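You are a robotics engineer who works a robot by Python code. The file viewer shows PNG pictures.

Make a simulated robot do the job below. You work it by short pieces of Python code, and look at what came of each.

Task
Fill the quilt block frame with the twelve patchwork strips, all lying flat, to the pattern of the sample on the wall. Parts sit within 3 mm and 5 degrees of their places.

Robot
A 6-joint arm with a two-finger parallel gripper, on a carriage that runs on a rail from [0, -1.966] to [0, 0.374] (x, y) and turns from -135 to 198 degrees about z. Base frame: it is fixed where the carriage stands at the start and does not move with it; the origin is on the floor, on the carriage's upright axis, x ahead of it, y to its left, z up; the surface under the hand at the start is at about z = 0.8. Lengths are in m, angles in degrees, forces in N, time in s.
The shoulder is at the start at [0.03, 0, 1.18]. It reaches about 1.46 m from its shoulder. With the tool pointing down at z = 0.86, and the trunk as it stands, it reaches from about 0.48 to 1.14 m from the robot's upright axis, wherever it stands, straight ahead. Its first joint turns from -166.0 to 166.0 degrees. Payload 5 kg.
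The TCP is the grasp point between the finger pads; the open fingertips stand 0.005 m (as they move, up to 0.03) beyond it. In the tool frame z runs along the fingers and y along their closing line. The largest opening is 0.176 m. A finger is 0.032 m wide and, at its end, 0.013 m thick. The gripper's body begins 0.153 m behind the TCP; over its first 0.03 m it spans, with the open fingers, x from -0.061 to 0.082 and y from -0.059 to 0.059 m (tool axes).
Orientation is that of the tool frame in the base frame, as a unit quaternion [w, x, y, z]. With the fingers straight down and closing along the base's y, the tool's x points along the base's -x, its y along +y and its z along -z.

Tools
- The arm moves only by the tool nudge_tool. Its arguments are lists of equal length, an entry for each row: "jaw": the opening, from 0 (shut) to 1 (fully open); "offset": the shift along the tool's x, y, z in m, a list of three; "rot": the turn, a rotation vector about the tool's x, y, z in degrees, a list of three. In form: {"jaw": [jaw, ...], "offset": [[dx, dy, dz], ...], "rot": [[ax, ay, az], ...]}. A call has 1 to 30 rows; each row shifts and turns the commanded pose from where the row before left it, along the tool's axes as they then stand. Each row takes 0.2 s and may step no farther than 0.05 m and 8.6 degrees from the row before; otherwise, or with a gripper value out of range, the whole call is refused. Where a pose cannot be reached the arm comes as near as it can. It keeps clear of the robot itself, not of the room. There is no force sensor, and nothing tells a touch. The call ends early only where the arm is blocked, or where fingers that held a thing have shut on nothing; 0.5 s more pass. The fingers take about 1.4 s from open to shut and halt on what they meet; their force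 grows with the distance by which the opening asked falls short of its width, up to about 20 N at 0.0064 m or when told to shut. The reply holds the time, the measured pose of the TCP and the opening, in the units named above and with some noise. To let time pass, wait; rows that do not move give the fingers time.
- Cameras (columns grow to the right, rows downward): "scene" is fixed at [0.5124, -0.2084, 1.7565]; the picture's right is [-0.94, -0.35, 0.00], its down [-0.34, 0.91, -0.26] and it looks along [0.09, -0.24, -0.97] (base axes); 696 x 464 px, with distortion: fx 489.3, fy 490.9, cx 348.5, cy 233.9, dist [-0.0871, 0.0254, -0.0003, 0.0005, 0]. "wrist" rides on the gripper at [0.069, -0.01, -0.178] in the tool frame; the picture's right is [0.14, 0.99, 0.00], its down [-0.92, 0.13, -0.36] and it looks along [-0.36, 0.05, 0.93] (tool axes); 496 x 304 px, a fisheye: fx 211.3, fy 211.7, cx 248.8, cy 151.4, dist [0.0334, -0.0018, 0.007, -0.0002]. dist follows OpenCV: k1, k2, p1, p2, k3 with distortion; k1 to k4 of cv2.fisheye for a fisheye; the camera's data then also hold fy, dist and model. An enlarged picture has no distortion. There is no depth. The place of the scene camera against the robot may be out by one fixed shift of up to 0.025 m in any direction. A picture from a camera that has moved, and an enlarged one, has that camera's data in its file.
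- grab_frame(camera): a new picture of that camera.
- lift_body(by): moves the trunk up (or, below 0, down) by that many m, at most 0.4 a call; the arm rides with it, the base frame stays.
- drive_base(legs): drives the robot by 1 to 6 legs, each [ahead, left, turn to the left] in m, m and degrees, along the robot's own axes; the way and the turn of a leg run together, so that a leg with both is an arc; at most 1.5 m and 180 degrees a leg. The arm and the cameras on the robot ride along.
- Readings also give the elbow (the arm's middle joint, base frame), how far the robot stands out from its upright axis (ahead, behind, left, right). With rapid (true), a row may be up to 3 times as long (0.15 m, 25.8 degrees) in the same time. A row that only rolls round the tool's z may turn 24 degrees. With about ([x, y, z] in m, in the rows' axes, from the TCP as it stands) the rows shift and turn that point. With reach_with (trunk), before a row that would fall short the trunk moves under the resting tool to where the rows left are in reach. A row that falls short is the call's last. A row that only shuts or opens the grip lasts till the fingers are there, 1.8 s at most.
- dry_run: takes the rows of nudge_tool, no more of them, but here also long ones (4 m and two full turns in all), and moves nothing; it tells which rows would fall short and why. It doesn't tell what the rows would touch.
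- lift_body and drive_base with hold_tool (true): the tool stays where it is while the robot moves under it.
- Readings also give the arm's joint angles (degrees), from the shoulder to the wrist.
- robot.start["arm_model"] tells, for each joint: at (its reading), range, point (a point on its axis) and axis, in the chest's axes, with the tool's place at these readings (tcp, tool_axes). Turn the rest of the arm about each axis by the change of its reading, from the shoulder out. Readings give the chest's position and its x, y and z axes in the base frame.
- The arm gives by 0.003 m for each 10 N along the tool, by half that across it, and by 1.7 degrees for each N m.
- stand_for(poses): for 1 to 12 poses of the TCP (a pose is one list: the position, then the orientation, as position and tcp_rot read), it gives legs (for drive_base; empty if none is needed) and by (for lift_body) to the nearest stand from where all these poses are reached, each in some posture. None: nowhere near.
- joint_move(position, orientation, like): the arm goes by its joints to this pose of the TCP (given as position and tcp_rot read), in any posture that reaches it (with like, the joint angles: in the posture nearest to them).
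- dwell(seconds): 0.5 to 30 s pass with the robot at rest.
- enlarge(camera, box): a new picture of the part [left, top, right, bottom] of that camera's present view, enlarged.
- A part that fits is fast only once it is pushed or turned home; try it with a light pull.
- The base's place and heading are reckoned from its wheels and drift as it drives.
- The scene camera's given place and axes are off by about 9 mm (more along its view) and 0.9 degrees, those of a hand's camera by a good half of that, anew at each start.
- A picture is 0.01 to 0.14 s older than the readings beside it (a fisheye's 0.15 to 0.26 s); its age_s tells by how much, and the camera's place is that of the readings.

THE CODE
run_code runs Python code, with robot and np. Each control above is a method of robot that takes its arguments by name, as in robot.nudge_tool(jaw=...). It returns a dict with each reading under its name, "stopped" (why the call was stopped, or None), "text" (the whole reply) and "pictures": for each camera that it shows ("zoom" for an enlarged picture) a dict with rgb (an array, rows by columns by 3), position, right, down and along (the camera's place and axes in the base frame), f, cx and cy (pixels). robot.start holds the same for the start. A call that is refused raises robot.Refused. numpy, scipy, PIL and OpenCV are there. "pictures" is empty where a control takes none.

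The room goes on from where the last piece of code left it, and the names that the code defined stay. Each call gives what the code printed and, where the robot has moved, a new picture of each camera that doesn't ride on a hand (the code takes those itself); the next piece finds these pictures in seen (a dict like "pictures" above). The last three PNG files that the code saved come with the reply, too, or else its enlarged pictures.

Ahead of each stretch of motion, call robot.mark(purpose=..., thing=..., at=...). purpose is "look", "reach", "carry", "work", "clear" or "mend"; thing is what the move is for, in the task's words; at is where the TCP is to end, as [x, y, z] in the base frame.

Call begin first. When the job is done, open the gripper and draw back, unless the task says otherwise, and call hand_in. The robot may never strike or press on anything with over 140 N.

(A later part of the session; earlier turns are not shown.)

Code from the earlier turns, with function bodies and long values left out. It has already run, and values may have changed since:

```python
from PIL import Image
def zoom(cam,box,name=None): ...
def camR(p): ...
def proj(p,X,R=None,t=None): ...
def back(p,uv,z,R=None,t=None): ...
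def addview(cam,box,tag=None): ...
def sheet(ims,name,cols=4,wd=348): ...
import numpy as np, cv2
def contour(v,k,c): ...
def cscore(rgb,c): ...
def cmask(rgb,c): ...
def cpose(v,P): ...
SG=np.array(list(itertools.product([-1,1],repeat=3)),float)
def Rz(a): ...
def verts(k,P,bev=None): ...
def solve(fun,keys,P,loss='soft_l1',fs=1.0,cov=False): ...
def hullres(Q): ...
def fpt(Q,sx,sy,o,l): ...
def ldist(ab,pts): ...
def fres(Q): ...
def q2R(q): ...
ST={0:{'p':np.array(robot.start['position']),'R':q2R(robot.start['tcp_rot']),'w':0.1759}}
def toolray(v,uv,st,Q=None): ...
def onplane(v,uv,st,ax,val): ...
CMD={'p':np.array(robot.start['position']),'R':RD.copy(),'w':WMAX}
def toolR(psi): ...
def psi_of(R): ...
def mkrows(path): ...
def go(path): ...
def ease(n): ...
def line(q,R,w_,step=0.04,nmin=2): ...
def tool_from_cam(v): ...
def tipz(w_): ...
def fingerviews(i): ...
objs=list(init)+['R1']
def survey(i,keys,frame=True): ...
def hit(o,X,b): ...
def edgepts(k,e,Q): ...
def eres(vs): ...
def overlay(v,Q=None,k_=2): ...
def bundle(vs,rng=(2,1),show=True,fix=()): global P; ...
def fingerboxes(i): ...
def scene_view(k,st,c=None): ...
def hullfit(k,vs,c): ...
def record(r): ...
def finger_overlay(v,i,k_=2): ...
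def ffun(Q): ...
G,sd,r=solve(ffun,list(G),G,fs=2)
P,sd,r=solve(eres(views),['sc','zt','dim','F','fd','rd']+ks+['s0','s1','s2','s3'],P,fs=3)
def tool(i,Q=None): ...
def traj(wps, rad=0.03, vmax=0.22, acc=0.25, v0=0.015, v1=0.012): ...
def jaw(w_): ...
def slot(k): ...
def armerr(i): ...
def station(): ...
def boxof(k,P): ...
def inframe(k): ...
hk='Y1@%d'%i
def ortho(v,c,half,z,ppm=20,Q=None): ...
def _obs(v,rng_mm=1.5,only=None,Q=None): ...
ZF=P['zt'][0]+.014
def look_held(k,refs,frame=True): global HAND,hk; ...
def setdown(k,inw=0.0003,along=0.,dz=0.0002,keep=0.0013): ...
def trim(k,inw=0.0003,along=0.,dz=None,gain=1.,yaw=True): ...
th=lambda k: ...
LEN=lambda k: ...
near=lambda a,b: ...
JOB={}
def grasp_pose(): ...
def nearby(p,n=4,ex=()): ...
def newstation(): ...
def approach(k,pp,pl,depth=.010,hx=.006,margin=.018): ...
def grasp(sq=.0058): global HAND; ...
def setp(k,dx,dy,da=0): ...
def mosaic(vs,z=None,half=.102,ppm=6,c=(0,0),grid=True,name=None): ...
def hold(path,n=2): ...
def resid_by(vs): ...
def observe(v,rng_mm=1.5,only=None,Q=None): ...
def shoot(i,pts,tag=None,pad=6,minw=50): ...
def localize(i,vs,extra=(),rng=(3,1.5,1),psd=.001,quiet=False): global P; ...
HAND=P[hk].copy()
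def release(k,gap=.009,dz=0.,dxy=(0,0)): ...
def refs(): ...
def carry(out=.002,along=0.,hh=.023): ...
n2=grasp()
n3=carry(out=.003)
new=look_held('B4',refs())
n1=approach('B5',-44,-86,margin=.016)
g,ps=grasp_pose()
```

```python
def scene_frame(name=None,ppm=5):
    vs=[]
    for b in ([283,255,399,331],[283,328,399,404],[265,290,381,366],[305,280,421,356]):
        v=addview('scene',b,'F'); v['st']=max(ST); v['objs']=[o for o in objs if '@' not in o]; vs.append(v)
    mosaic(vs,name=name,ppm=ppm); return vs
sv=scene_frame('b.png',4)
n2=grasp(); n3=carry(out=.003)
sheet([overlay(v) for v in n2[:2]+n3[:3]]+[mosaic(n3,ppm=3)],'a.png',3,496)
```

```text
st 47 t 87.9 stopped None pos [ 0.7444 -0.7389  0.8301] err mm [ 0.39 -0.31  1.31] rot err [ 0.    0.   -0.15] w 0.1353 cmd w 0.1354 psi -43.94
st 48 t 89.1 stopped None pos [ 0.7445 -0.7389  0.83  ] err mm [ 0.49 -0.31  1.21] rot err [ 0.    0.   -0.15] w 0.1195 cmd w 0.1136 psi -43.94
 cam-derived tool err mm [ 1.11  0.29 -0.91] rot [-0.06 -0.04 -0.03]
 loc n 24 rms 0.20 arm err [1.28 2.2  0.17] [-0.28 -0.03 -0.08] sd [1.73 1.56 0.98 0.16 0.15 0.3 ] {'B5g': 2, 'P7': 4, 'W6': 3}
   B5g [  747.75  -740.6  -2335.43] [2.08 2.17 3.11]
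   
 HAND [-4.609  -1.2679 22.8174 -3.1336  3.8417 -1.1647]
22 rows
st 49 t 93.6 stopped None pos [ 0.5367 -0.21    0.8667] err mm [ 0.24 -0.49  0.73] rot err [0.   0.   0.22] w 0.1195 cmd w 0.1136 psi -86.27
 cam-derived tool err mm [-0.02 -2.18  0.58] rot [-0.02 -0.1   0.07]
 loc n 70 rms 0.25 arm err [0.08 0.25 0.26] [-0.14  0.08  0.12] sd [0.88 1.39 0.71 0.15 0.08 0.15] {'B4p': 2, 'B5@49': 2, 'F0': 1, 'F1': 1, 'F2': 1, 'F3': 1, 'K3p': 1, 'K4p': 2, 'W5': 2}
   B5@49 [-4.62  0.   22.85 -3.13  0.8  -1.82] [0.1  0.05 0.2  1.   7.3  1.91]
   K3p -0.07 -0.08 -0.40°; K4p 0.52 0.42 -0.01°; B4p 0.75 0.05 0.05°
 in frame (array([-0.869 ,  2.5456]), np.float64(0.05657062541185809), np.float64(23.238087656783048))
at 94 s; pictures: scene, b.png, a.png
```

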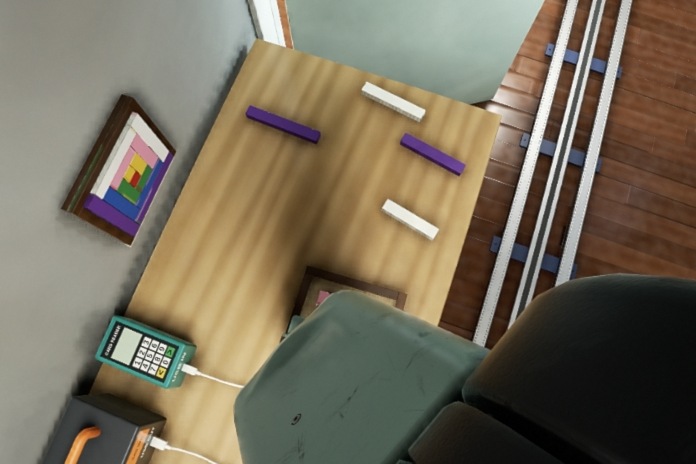

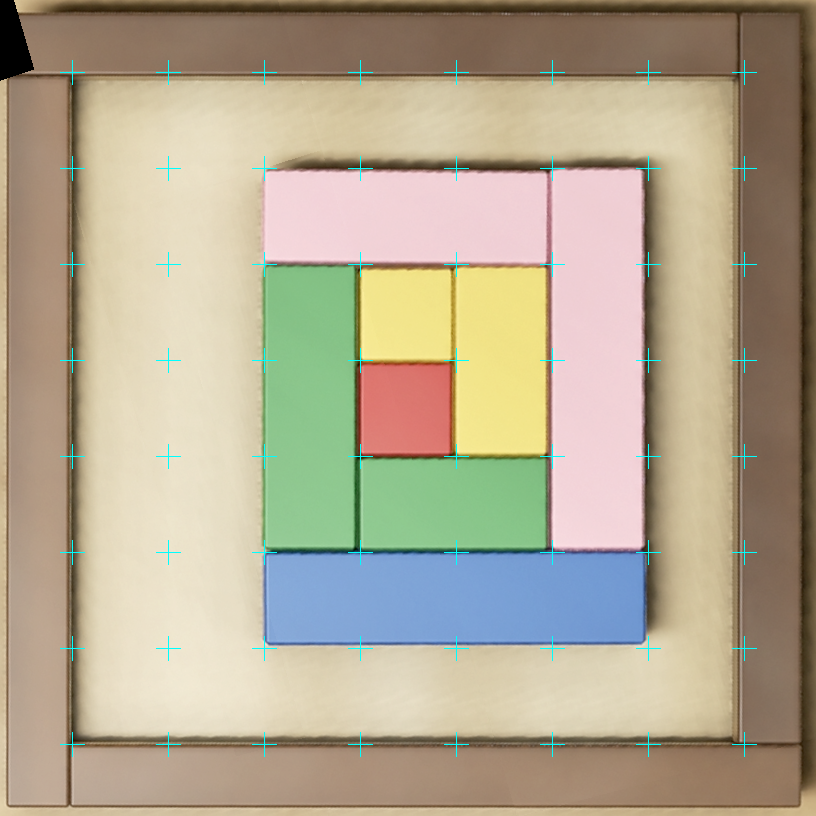

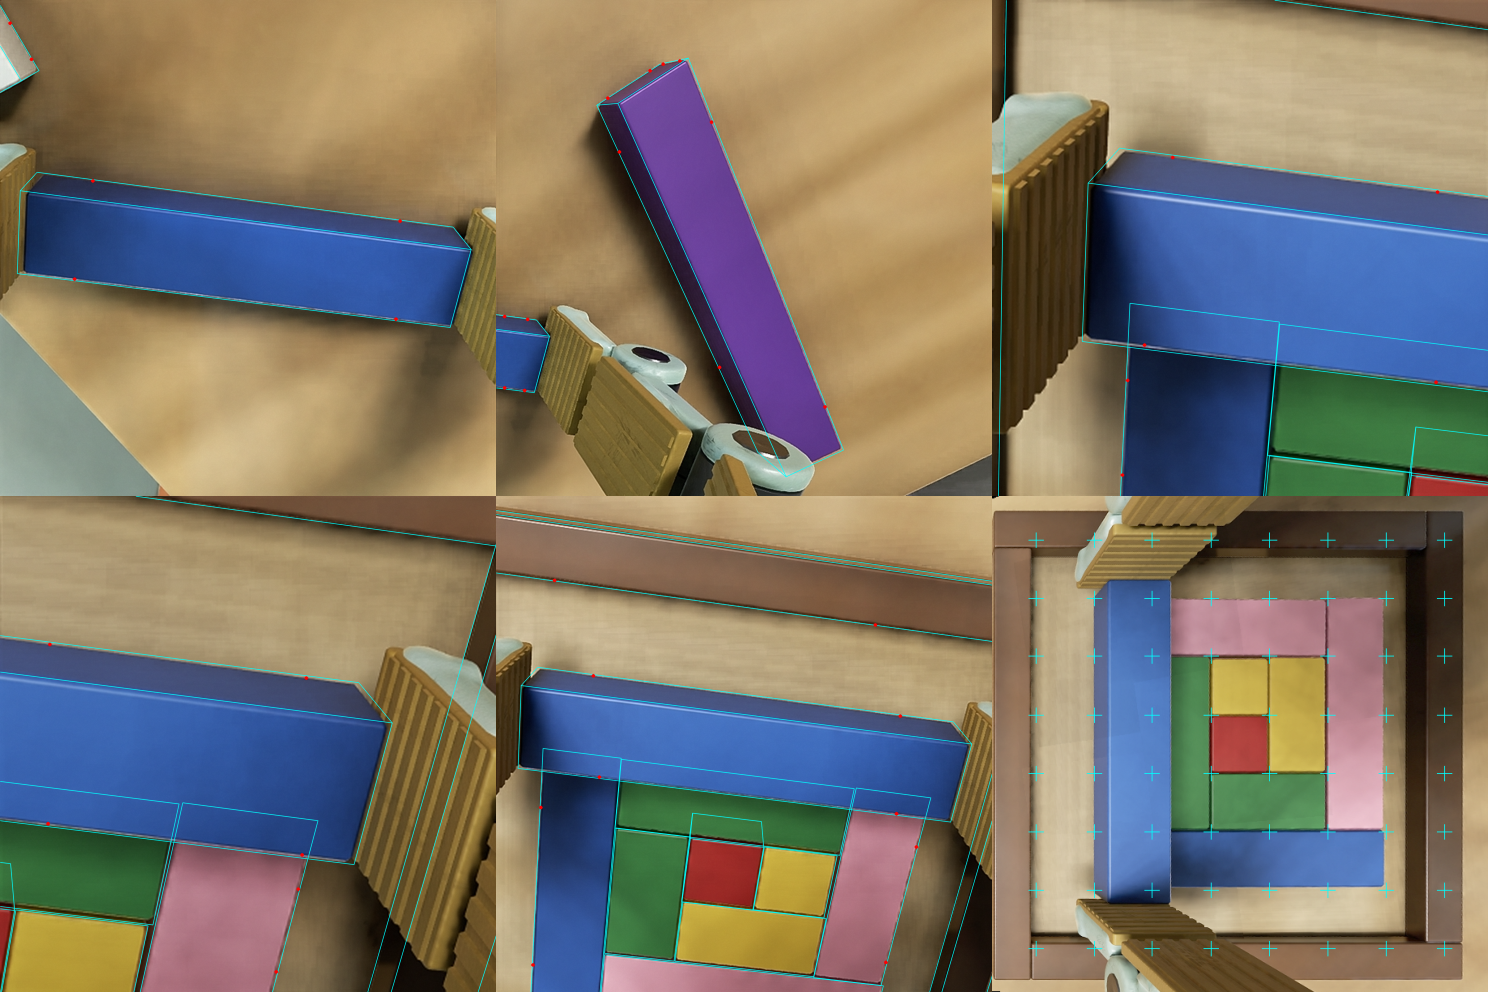

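```python
setdown('B5',inw=.0009,keep=.0025,dz=-.0001,along=-.0002)
new=look_held('B5',refs())
mosaic(new,name='a.png',ppm=6,half=.08);
```

```text
st 50 t 95.1 stopped None pos [ 0.536  -0.213   0.8437] err mm [-1.35 -0.1   1.06] rot err [0.   0.   0.27] w 0.1195 cmd w 0.1136 psi -86.27
 cam-derived tool err mm [ 0.7   0.54 -0.18] rot [-0.02 -0.15  0.19]
 loc n 52 rms 0.15 arm err [0.11 1.72 0.26] [-0.2   0.06  0.21] sd [0.96 1.4  0.91 0.13 0.08 0.15] {'B4p': 2, 'B5@50': 1, 'F0': 1, 'F1': 1, 'F2': 1, 'F3': 1, 'K3p': 1, 'K4p': 2}
   B5@50 [-4.69  0.   22.85 -3.13  0.8  -1.97] [0.12 0.05 0.2  1.   8.   2.58]
   K3p -0.05 -0.08 -0.36°; K4p 0.69 0.44 0.02°; B4p 0.90 0.01 0.02°
 in frame (array([-0.0689,  0.4649]), np.float64(0.10003705579413946), np.float64(-0.0985216253921329))
at 95 s; pictures: scene, a.png
```

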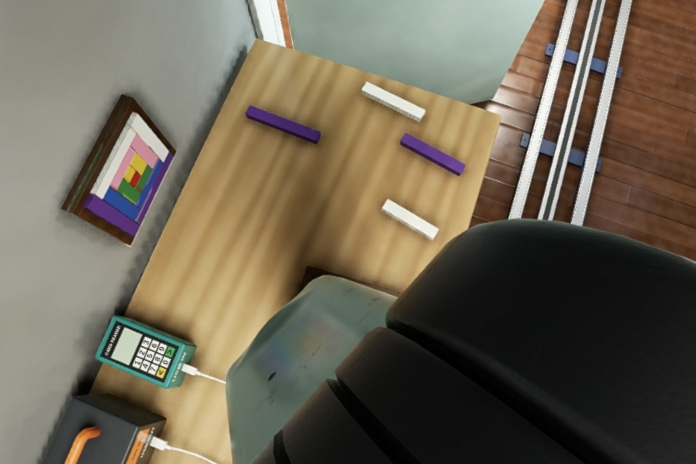

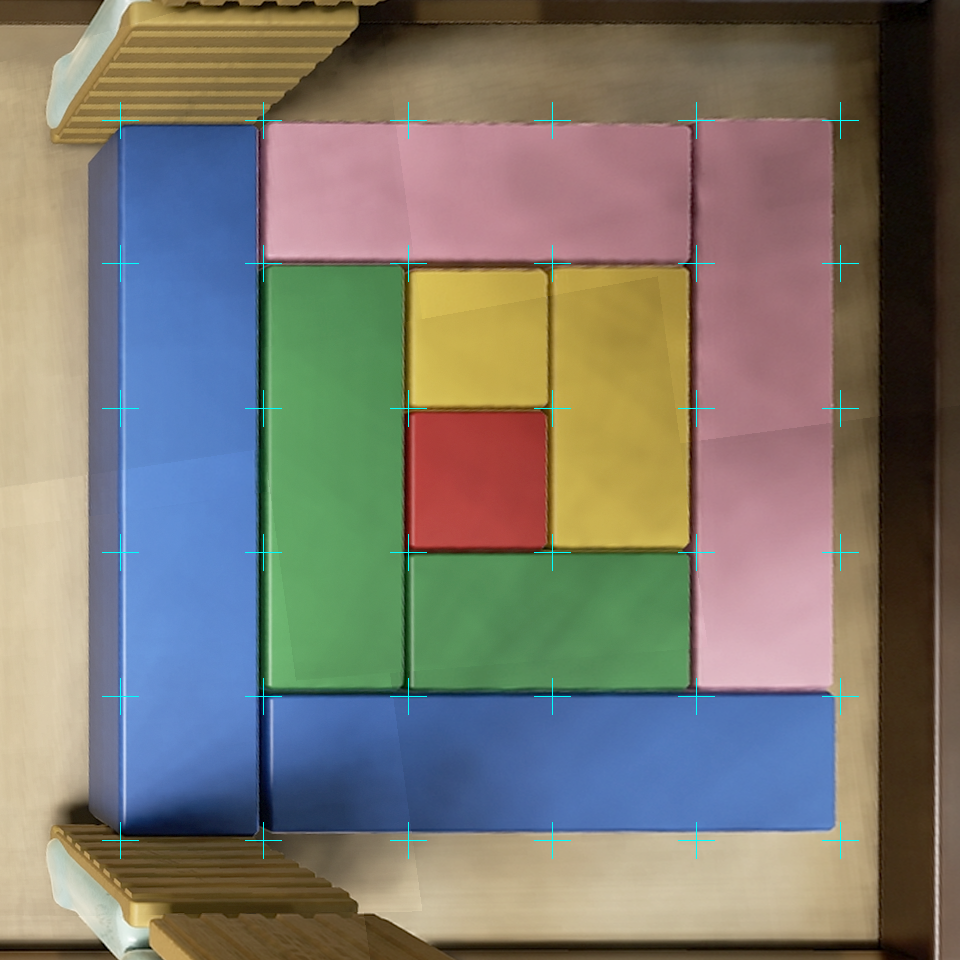

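```python
release('B5',dxy=(0,-.0013)); setp('B5',0,-.4)
EP=np.array([.0009,.0008,0])
n1=approach('W5',-102,4,depth=.0065,hx=.006); print(JOB)
assert JOB['n']>=4
n2=grasp(); n3=carry(out=.003)
sheet([overlay(v) for v in n1[:1]+n2[:1]+n3[:3]]+[mosaic(n3,ppm=3)],'a.png',3,496)
```

```text
st 51 t 96.0 stopped None pos [ 0.5375 -0.2156  0.8427] err mm [ 0.07 -1.4   0.06] rot err [0.08 0.08 0.27] w 0.1286 cmd w 0.1284 psi -86.27
16 rows
st 52 t 99.4 stopped None pos [ 0.4856 -0.5238  0.8507] err mm [-0.43 -0.28  0.59] rot err [ 0.13 -0.34  0.11] w 0.1378 cmd w 0.1374 psi -102.18
 cam-derived tool err mm [ 0.22 -1.73 -0.18] rot [-0.05 -0.32  0.13]
 loc n 54 rms 0.25 arm err [ 1.51  0.34 -0.85] [-0.13 -0.02  0.11] sd [1.05 0.69 0.87 0.2  0.27 0.25] {'P6': 6, 'P7': 5, 'W5': 4, 'W6': 4}
   W5 [ 488.06 -516.85 2927.95] [0.21 0.26 2.82]
   
 moved [-0.1475  0.0109  0.8471]
{'k': 'W5', 'pp': -102, 'pl': np.float64(3.6767229796949437), 'depth': 0.0065, 'hx': np.float64(0.006), 'i': 52, 'n': 4}
st 53 t 100.3 stopped None pos [ 0.4862 -0.5237  0.8325] err mm [ 0.92 -0.65 -0.47] rot err [ 0.13 -0.34  0.18] w 0.1377 cmd w 0.1374 psi -102.18
st 54 t 101.0 stopped None pos [ 0.486  -0.5236  0.8327] err mm [ 0.72 -0.55 -0.27] rot err [ 0.13 -0.34  0.18] w 0.1197 cmd w 0.1136 psi -102.18
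 cam-derived tool err mm [ 0.97 -2.53  0.88] rot [-0.05 -0.24  0.23]
 loc n 56 rms 0.25 arm err [ 1.46  0.23 -0.25] [-0.15 -0.01  0.18] sd [1.21 0.77 0.93 0.2  0.29 0.33] {'P6': 6, 'P7': 6, 'W5g': 4, 'W6': 4}
   W5g [ 487.61 -516.79 2928.5 ] [0.27 0.26 2.84]
   
 HAND [ 6.1517 -0.4447 26.5464  0.6972  2.5528  0.6491]
21 rows
st 55 t 105.3 stopped None pos [ 0.6199 -0.2604  0.869 ] err mm [-1.1  -0.49 -0.7 ] rot err [ 0.13 -0.34 -0.06] w 0.1197 cmd w 0.1136 psi 3.55
 cam-derived tool err mm [ 1.86 -0.29 -0.1 ] rot [ 0.17 -0.3  -0.08]
 loc n 86 rms 0.24 arm err [ 1.15  0.56 -0.04] [ 0.03 -0.5  -0.11] sd [0.88 1.05 0.67 0.36 0.11 0.14] {'B4p': 2, 'B5p': 3, 'F1': 1, 'F3': 1, 'K3p': 1, 'K4p': 2, 'P7': 6, 'W5@55': 2}
   W5@55 [ 6.17  0.   26.52  0.7   5.87  1.52] [0.09 0.05 0.2  1.   7.11 1.86]
   K3p -0.16 -0.08 -0.21°; K4p 0.32 -0.09 -0.08°; B4p 0.87 -0.51 0.09°; B5p 0.36 -0.84 0.05°
 in frame (array([ 3.449, -0.242]), np.float64(-0.26227731512875607), np.float64(22.940446521589898))
at 105 s; pictures: scene, a.png
```

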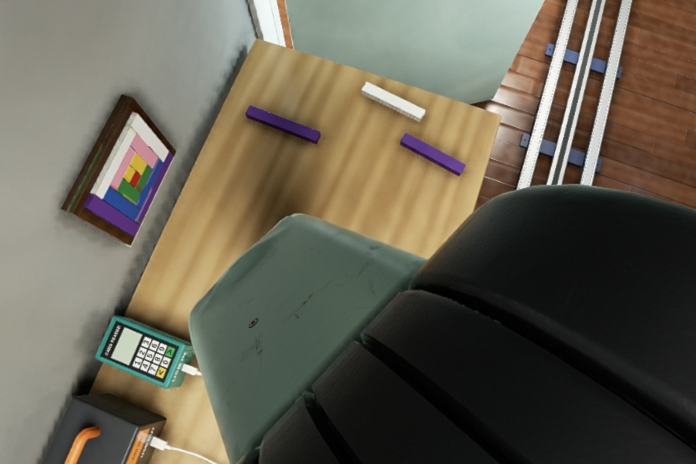

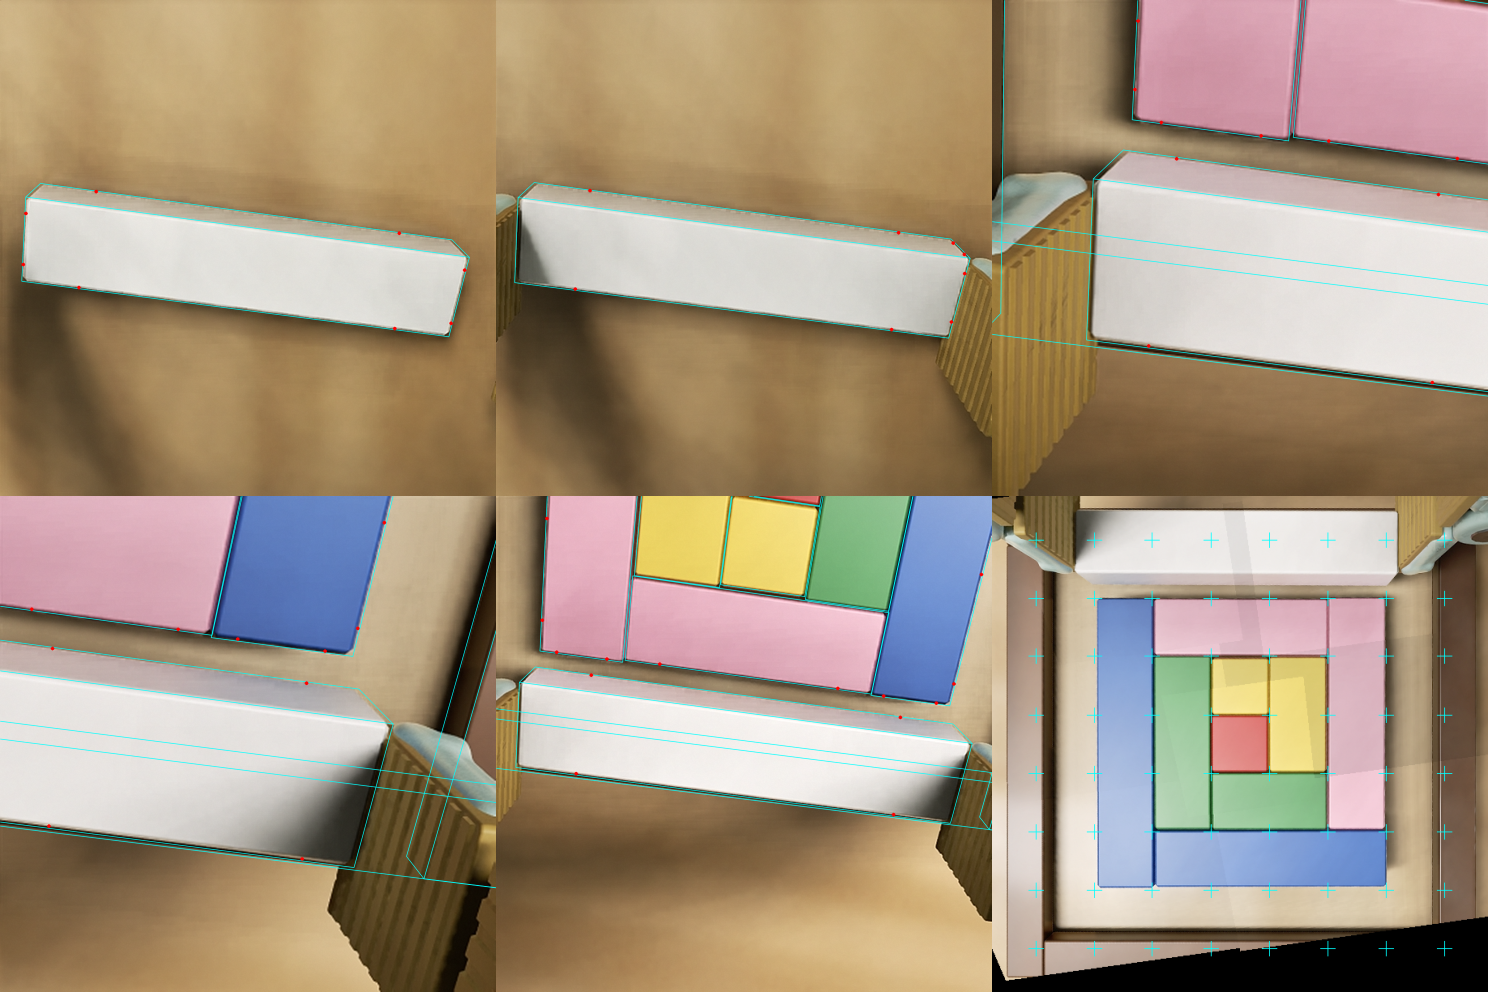

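```python
def goal(k,inw,along,h_):
    c,R,s=boxof(hk,P); xy,a,o=slot(k); d,da,h=inframe(hk); ax=np.array([np.cos(np.radians(a)),np.sin(np.radians(a))])
    return CMD['p']+np.r_[xy-o*inw+ax*along-c[:2],-h*1e-3+h_]
def corners():
    V=verts(hk,P,0); V=V[SG[:,2]<0]; return ((V-[*P['F'][:2],ZF])@Rz(P['F'][2])*1e3).round(2)
ps=psi_of(CMD['R'])-inframe(hk)[1]
go(hold(traj([[*goal('W5',-.002,0,.015),ps],[*goal('W5',.0009,0,.013)]],rad=.003,vmax=.03,v1=.005)))
setp('K4',-.3,-.1); setp('B5',-.3,-.8); setp('K3',-.3,0)
new=look_held('W5',refs()); print(corners())
mosaic(new,name='a.png',ppm=5);
```

```text
st 56 t 106.4 stopped None pos [ 0.6176 -0.2603  0.8602] err mm [ 0.96 -0.36  0.44] rot err [ 0.13 -0.34  0.14] w 0.1197 cmd w 0.1136 psi 4.01
 cam-derived tool err mm [0.72 0.11 0.4 ] rot [ 0.09 -0.28  0.18]
 loc n 64 rms 0.25 arm err [1.84 0.51 0.36] [-0.08 -0.57  0.13] sd [0.84 1.04 0.43 0.12 0.1  0.15] {'B4p': 2, 'B5p': 2, 'F0': 1, 'F1': 1, 'F3': 1, 'K4p': 1, 'P7': 6, 'W5@56': 1}
   W5@56 [ 6.13 -0.   26.52  0.7   5.87  2.02] [0.13 0.05 0.2  1.   8.   2.65]
   K4p -0.30 -0.09 -0.02°; B4p 0.81 -0.49 0.02°; B5p 0.03 -0.79 0.11°
 in frame (array([-0.151 , -0.2039]), np.float64(0.21242106723015297), np.float64(13.393428294690825))
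[[ 83.81 -59.88  13.6 ]
 [ 60.41 -59.97  13.51]
 [ 83.36  59.51  13.28]
 [ 59.96  59.43  13.19]]
at 106 s; pictures: scene, a.png
```

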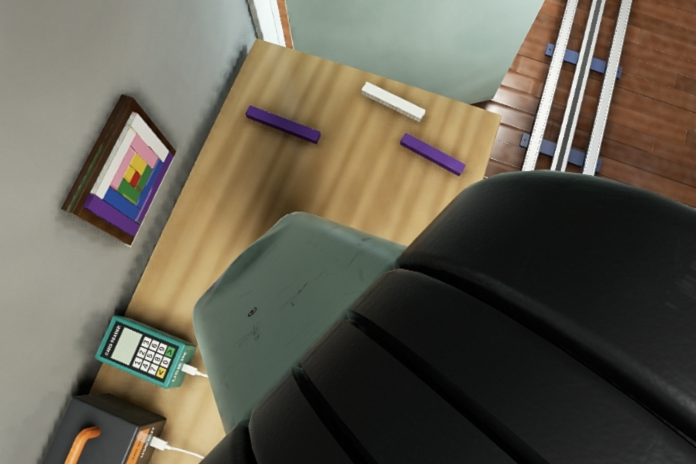

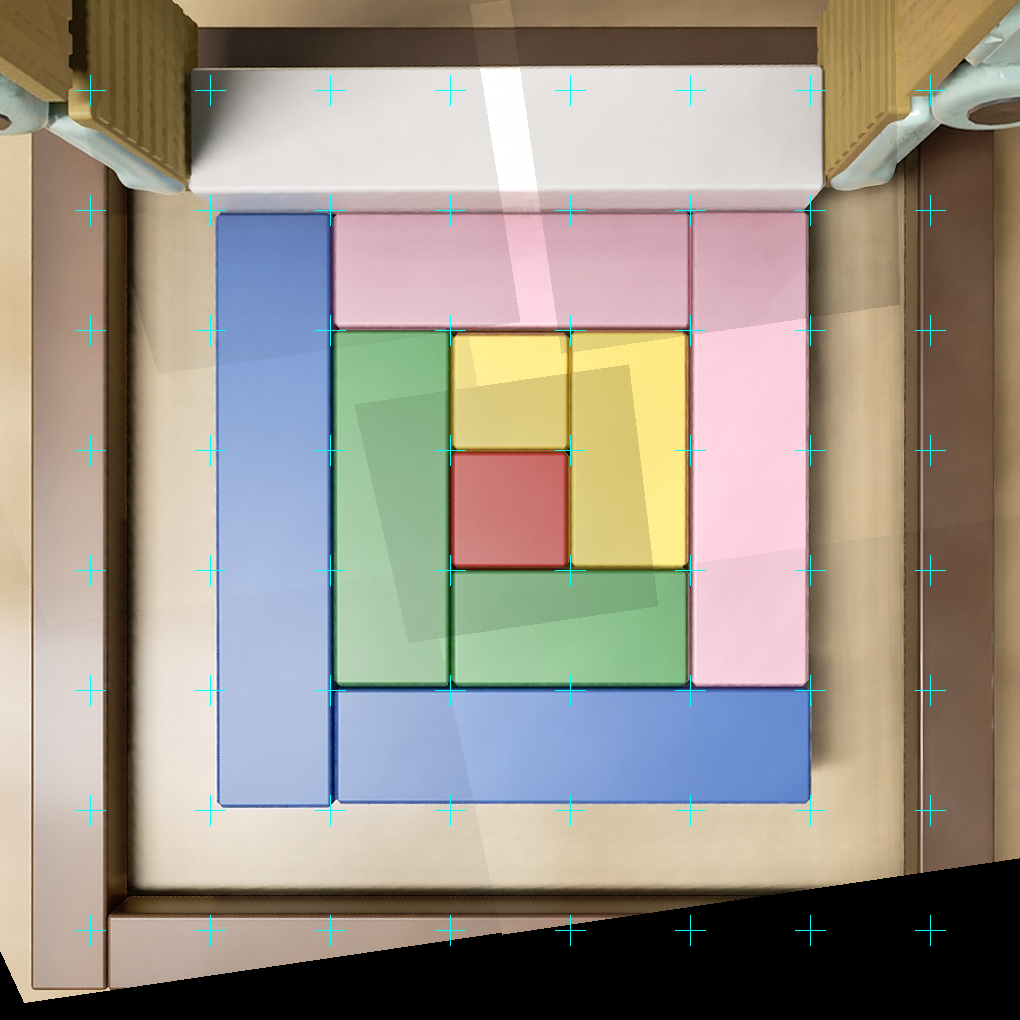

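```python
ps=psi_of(CMD['R'])-.15
go(hold(traj([[*goal('W5',.0007,0,.0115),ps],[*goal('W5',.0006,0,-.0002)]],rad=.002,vmax=.02,v0=.006,v1=.006)))
new=look_held('W5',refs()); print(corners())
mosaic(new,name='a.png',ppm=5);
```

```text
st 57 t 107.7 stopped None pos [ 0.6164 -0.2605  0.8466] err mm [ 0.22 -0.73  0.43] rot err [ 0.24 -0.22  0.29] w 0.1197 cmd w 0.1136 psi 4.01
 cam-derived tool err mm [ 1.29 -0.06  0.03] rot [ 0.27 -0.27  0.21]
 loc n 62 rms 0.17 arm err [1.29 0.56 0.36] [ 0.08 -0.44  0.26] sd [0.99 1.24 0.87 0.13 0.12 0.15] {'B4p': 2, 'B5p': 2, 'F0': 1, 'F1': 1, 'F3': 1, 'K4p': 1, 'P7': 4, 'W5@57': 1}
   W5@57 [ 6.16  0.   26.52  0.69  5.87  2.35] [0.13 0.05 0.2  1.   8.   2.68]
   K4p -0.30 -0.20 0.08°; B4p -0.37 -0.51 -0.13°; B5p -1.13 -0.88 0.17°
 in frame (array([-1.2169,  0.1715]), np.float64(0.17444328440272727), np.float64(-0.19236208398697335))
[[ 82.68 -59.49  -0.19]
 [ 59.28 -59.56  -0.23]
 [ 82.32  59.91  -0.15]
 [ 58.92  59.84  -0.2 ]]
at 108 s; pictures: scene, a.png
```

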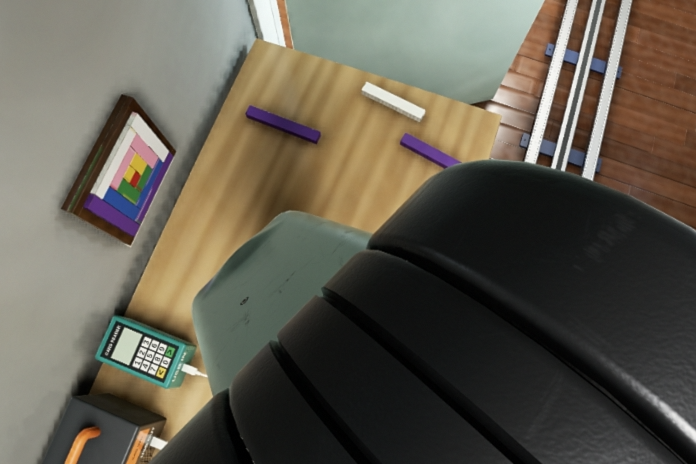

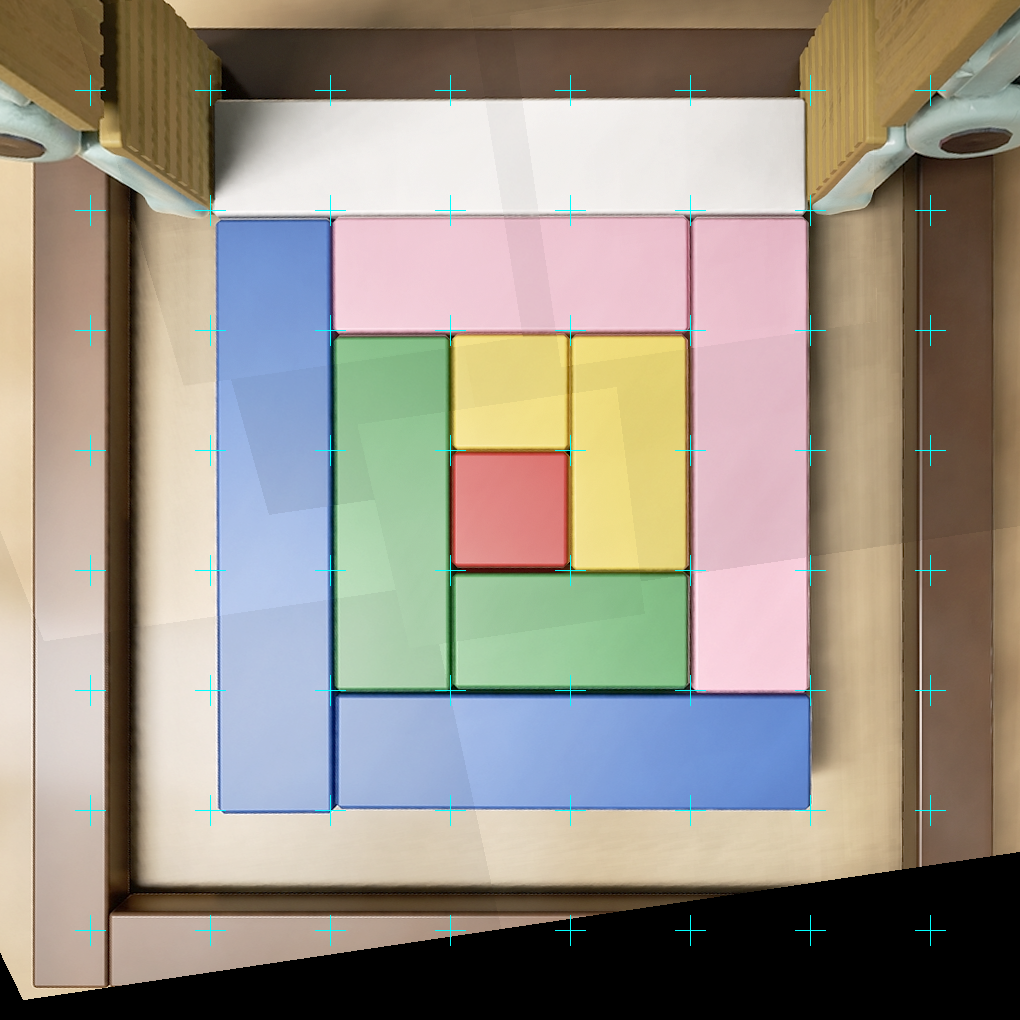

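```python
release('W5'); setp('K4',-.8,-.2); setp('K3',-1.1,0)
n1=approach('W6',81,94,depth=.0065,hx=.006,margin=.014); print(JOB)
assert JOB['n']>=3
n2=grasp()
def finger_check(i):
    ims=[]; s=ST[i]; p,R=tool(i)
    for g,v in zip((-1,1),fingerviews(i)):
        im=cv2.resize(v['rgb'],None,fx=1.5,fy=1.5,interpolation=cv2.INTER_CUBIC)
        for x,y,z in (G['d1'],[*G['t'],-.0005],[-G['t'][0],G['t'][1],-.001],G['b']):
            u=proj(v,p+R@[x,g*(s['w']/2+y),tipz(s['w'])+z],*cpose(v,P))[0]; cv2.drawMarker(im,tuple(int(round(a)) for a in (u+.5)*1.5-.5),(255,0,0),cv2.MARKER_CROSS,12,1)
        ims.append(im)
    Image.fromarray(np.hstack(ims)).save('b.png')
finger_check(max(ST)); print('depth',tipz(LEN('W6'))-HAND[2]+.009)
sheet([overlay(v) for v in n1[:1]+n2[:2]],'a.png',3,496)
```

```text
st 58 t 108.5 stopped None pos [ 0.6168 -0.2591  0.8456] err mm [ 0.62  0.67 -0.57] rot err [0.22 0.35 0.17] w 0.1286 cmd w 0.1284 psi 3.9
20 rows
st 59 t 112.7 stopped None pos [ 0.6022 -0.7644  0.8432] err mm [-0.6  -0.63 -0.98] rot err [ 0.01  0.16 -0.07] w 0.1575 cmd w 0.1574 psi 80.99
 cam-derived tool err mm [-1.75 -0.5  -1.11] rot [ 0.06  0.42 -0.11]
 loc n 36 rms 0.27 arm err [-0.11  0.04  0.07] [ 0.22  0.15 -0.09] sd [1.67 1.57 1.44 0.29 0.29 0.28] {'P6': 4, 'P7': 3, 'W6': 5}
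   W6 [ 604.22 -757.06 2984.16] [0.28 0.24 2.75]
   
 moved [-0.4109 -0.0203 -1.364 ]
{'k': 'W6', 'pp': 81, 'pl': np.float64(93.67672297969494), 'depth': 0.0065, 'hx': np.float64(-0.006), 'i': 59, 'n': 5}
st 60 t 113.6 stopped None pos [ 0.603  -0.7626  0.8273] err mm [-0.39  0.43  1.19] rot err [ 0.1   0.24 -0.08] w 0.1575 cmd w 0.1574 psi 80.99
st 61 t 114.5 stopped None pos [ 0.6029 -0.7625  0.8275] err mm [-0.49  0.53  1.39] rot err [ 0.1   0.24 -0.08] w 0.1434 cmd w 0.1376 psi 80.99
 cam-derived tool err mm [-2.    0.12  1.26] rot [ 0.14  0.39 -0.  ]
 loc n 30 rms 0.20 arm err [-0.11  0.43  0.65] [ 0.28  0.16 -0.03] sd [1.71 1.67 1.64 0.3  0.49 0.58] {'P6': 4, 'P7': 1, 'W6g': 4}
   W6g [ 604.23 -757.19 2985.91] [0.33 0.3  2.97]
   
 HAND [-5.4013 -0.1741 20.6266  3.5819  4.3445 -0.6997]
depth 0.005392982235859102
at 115 s; pictures: scene, b.png, a.png
```

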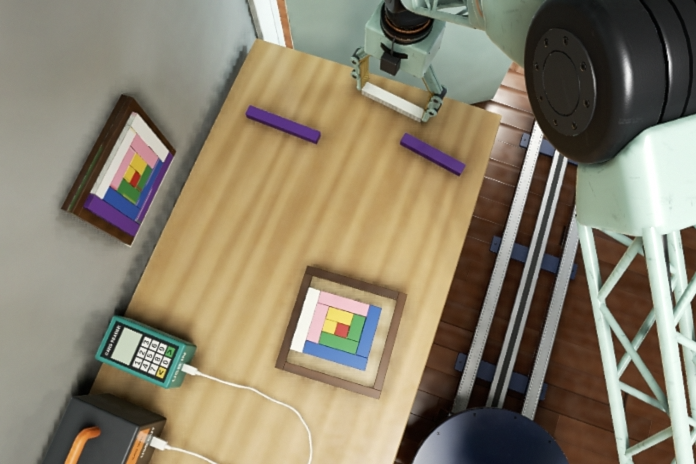

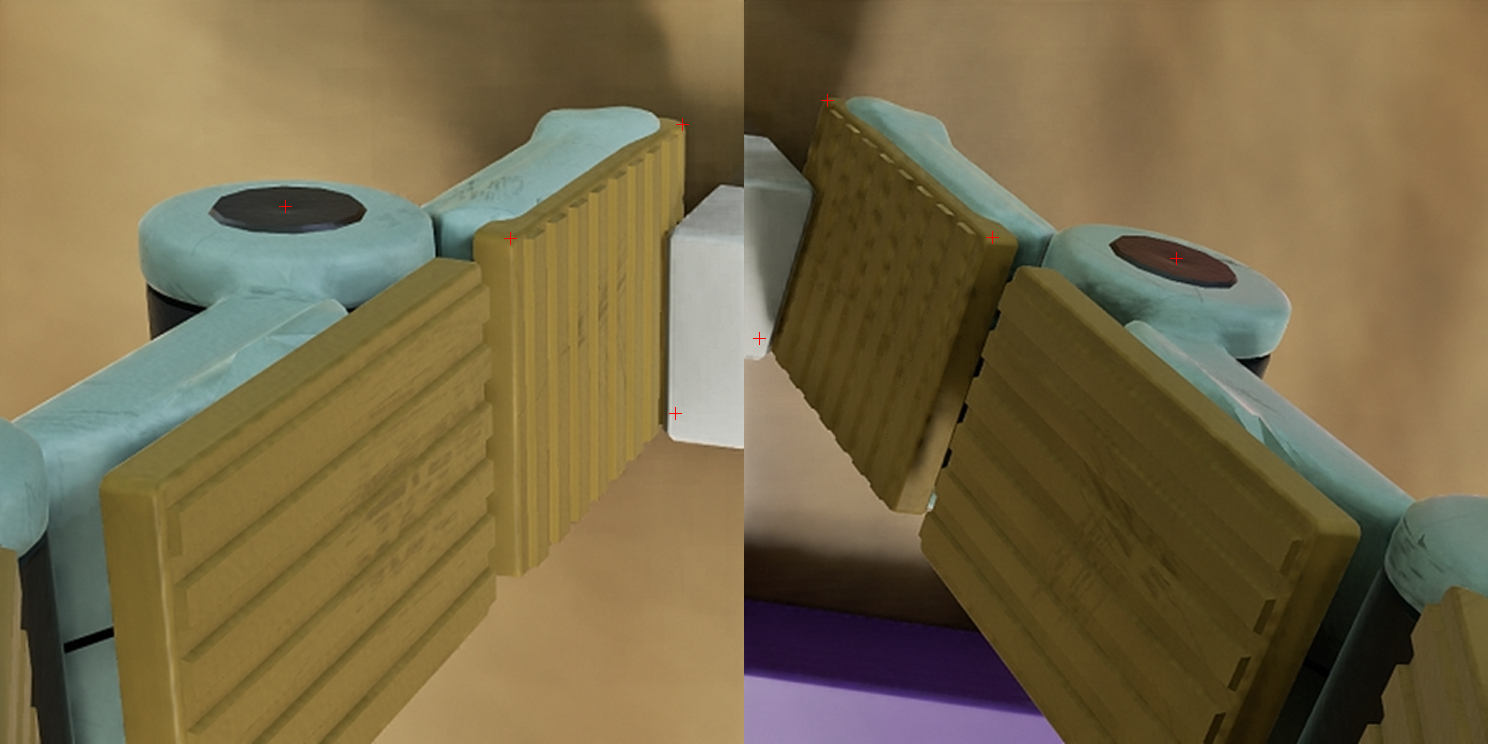

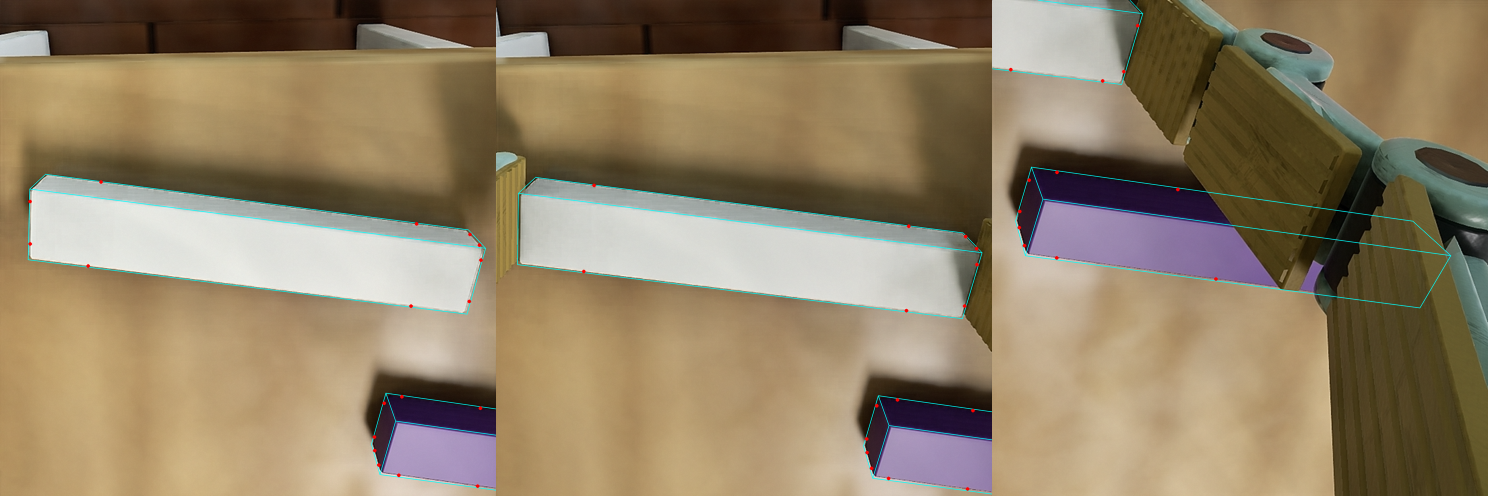

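```python
sv=scene_frame('b.png',4)
n3=carry(out=.003,along=-.002); print(corners())
sheet([overlay(v) for v in n3[:3]+n3[-2:]]+[mosaic(n3,ppm=3)],'a.png',3,496)
```

```text
19 rows
st 62 t 118.5 stopped None pos [ 0.5544 -0.344   0.8631] err mm [-0.73  0.7  -0.68] rot err [ 0.17 -0.16 -0.05] w 0.1434 cmd w 0.1376 psi 93.49
 cam-derived tool err mm [-2.01 -0.31  0.37] rot [ 0.05 -0.   -0.07]
 loc n 64 rms 0.23 arm err [ 0.32  0.18 -0.52] [ 0.3  -0.21 -0.05] sd [1.19 1.39 1.11 0.18 0.17 0.19] {'B4p': 1, 'B5p': 2, 'F0': 1, 'F1': 1, 'F2': 1, 'F3': 1, 'W5p': 2, 'W6@62': 2}
   W6@62 [-5.37  0.   20.57  3.58  8.74 -0.18] [0.1  0.05 0.2  1.   7.41 1.67]
   B4p -0.75 -0.51 -0.34°; B5p -1.26 -0.97 0.34°; W5p -1.39 0.03 0.03°
 in frame (array([-2.5318, -3.5175]), np.float64(-0.18371024629283284), np.float64(22.55749664357988))
[[ 81.27 -64.08  23.06]
 [ 81.2  -87.48  23.15]
 [-62.12 -63.62  21.97]
 [-62.2  -87.02  22.06]]
at 118 s; pictures: scene, b.png, a.png
```

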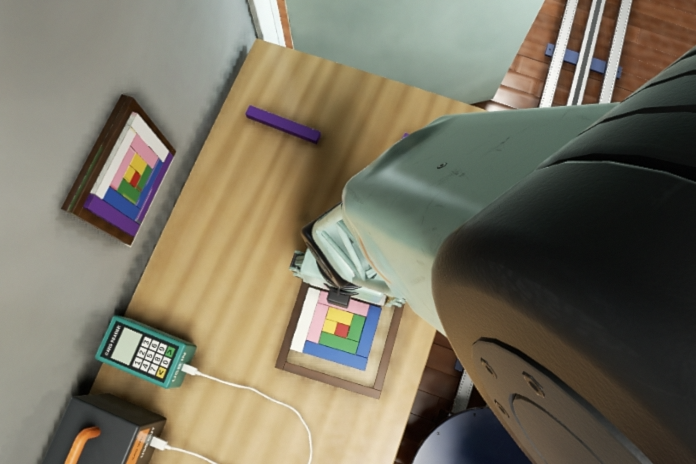

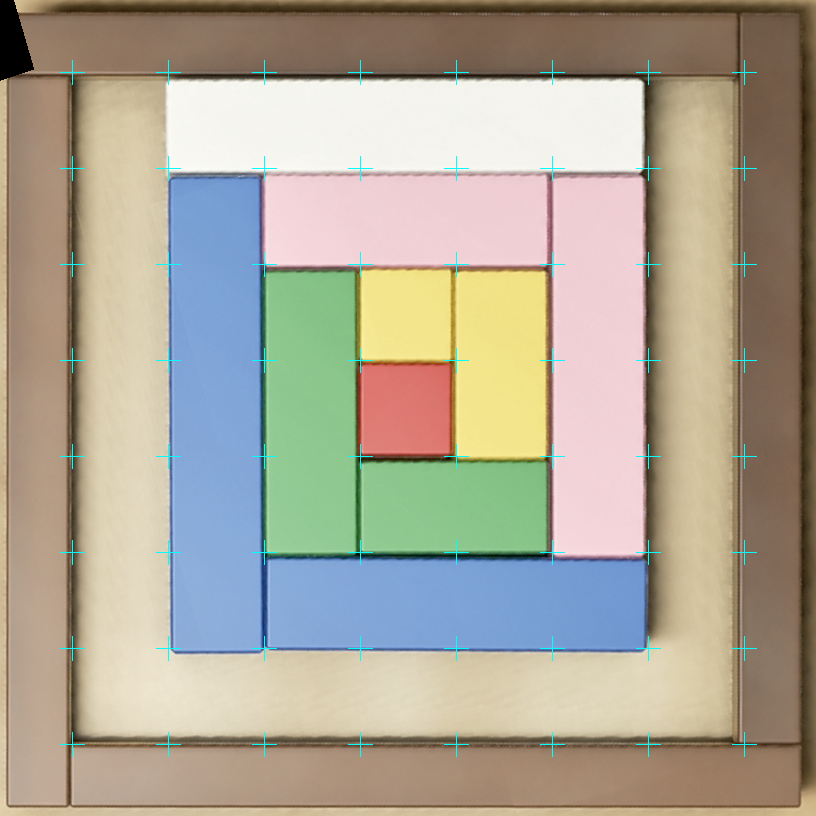

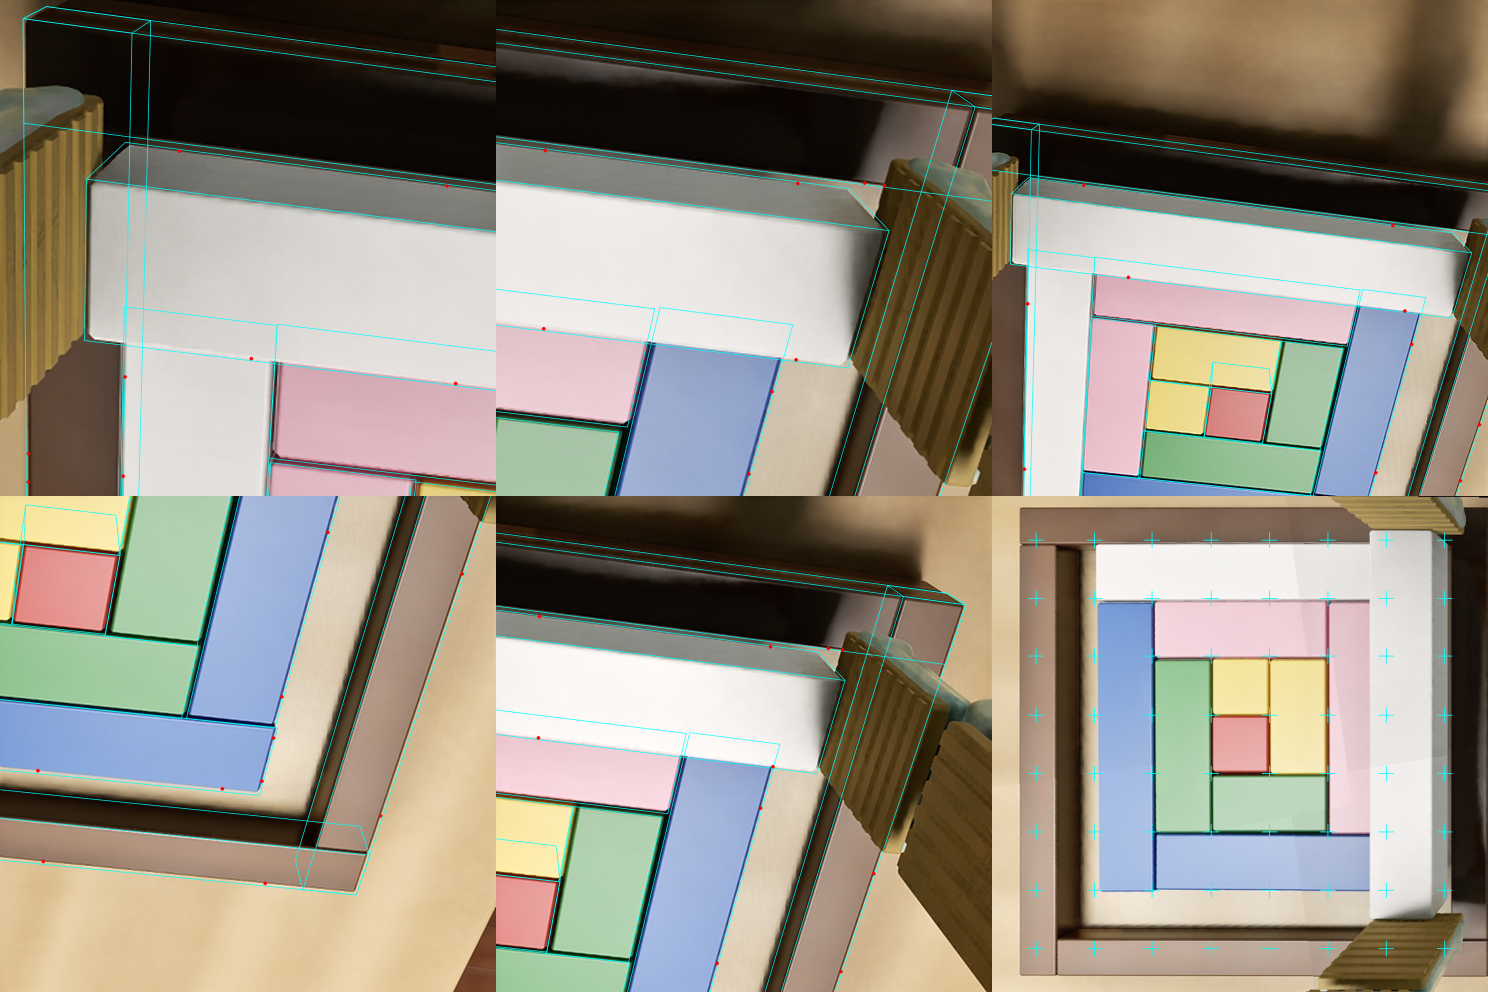

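```python
ps=psi_of(CMD['R'])-inframe(hk)[1]
go(hold(traj([[*goal('W6',-.0022,-.002,.015),ps],[*goal('W6',.0007,-.002,.013)]],rad=.003,vmax=.03,v1=.005)))
new=look_held('W6',refs()); print(corners())
mosaic(new,name='a.png',ppm=5);
```

```text
st 63 t 119.5 stopped None pos [ 0.5551 -0.3403  0.8549] err mm [-0.29  0.16  0.67] rot err [ 0.01 -0.16 -0.23] w 0.1434 cmd w 0.1376 psi 93.49
 cam-derived tool err mm [-1.35  0.17  0.89] rot [ 0.18 -0.01 -0.24]
 loc n 58 rms 0.20 arm err [ 1.01 -0.72  0.55] [ 0.33 -0.28 -0.2 ] sd [1.55 1.41 1.2  0.19 0.29 0.2 ] {'B4p': 1, 'B5p': 2, 'F0': 1, 'F1': 1, 'F2': 1, 'W5p': 2, 'W6@63': 2}
   W6@63 [-5.34  0.   20.54  3.58 12.03 -0.4 ] [0.1  0.05 0.2  1.   7.42 1.65]
   B4p -0.71 -0.51 -0.25°; B5p -1.25 -0.97 0.17°; W5p -1.42 -0.18 -0.07°
 in frame (array([-1.352 , -0.2599]), np.float64(-0.1359401657320518), np.float64(14.109458348303583))
[[ 82.45 -60.79  14.66]
 [ 82.4  -84.19  14.82]
 [-60.94 -60.45  13.4 ]
 [-61.   -83.85  13.56]]
at 120 s; pictures: scene, a.png
```

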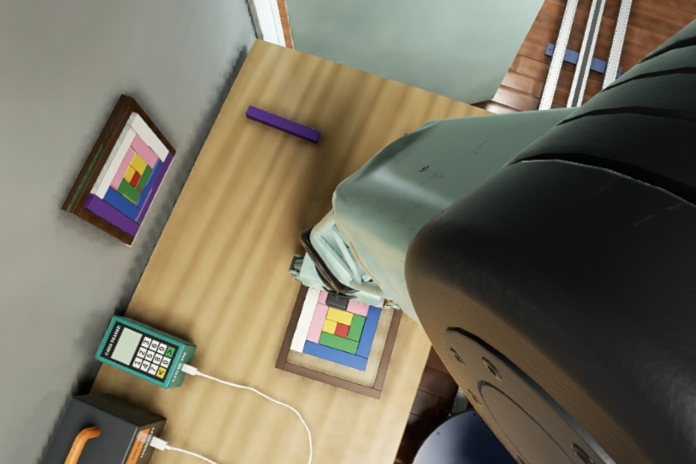

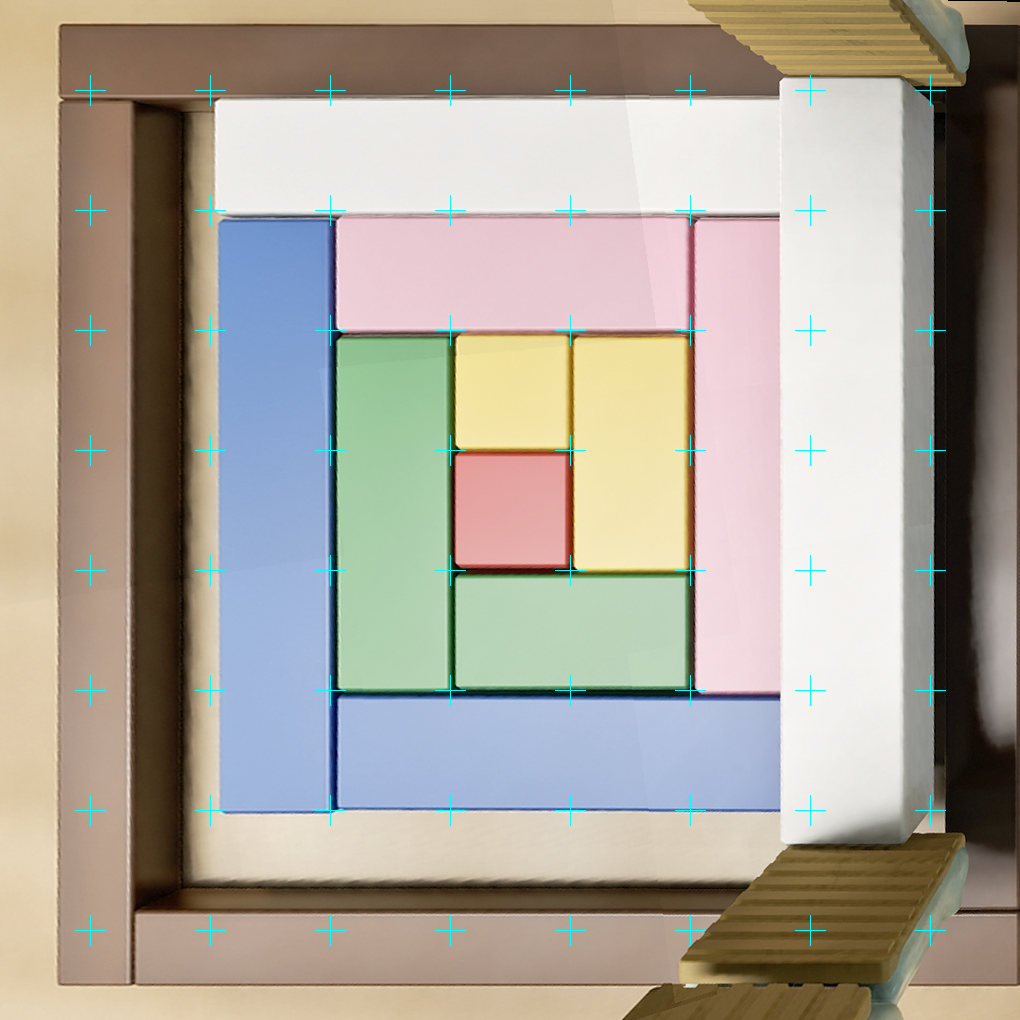

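```python
ps=psi_of(CMD['R'])+.12
go(hold(traj([[*goal('W6',.0006,-.0014,.0122),ps,CMD['w'],0,.15],[*goal('W6',.0005,-.0012,.006),ps,CMD['w'],0,.3],[*goal('W6',.0002,-.0004,-.0001)]],rad=.002,vmax=.02,v0=.006,v1=.006)))
new=look_held('W6',refs()); print(corners())
mosaic(new,name='a.png',ppm=5);
```

```text
st 64 t 121.0 stopped None pos [ 0.556  -0.3406  0.8402] err mm [-0.31 -0.66  0.18] rot err [ 0.   -0.3   0.13] w 0.1434 cmd w 0.1376 psi 93.97
 cam-derived tool err mm [-1.66  0.61 -0.14] rot [-0.04 -0.2   0.17]
 loc n 36 rms 0.19 arm err [ 0.65 -0.08  0.64] [ 0.17 -0.42  0.2 ] sd [1.55 1.38 1.22 0.18 0.29 0.2 ] {'B4p': 1, 'B5p': 2, 'F0': 1, 'F1': 1, 'F2': 1, 'W5p': 2}
   W6@64 [-5.34 -0.   20.54  3.58 12.03 -0.4 ] [ 2.    0.05  0.2   1.    8.   20.  ]
   B4p -0.83 -0.51 -0.20°; B5p -1.22 -0.39 0.09°; W5p -1.46 0.65 0.06°
 in frame (array([-0.8268,  0.8112]), np.float64(0.38883279600028686), np.float64(-0.017721008079273418))
[[ 82.84 -59.09   0.29]
 [ 83.   -82.48   0.51]
 [-60.55 -60.06  -0.54]
 [-60.39 -83.46  -0.32]]
at 121 s; pictures: scene, a.png
```

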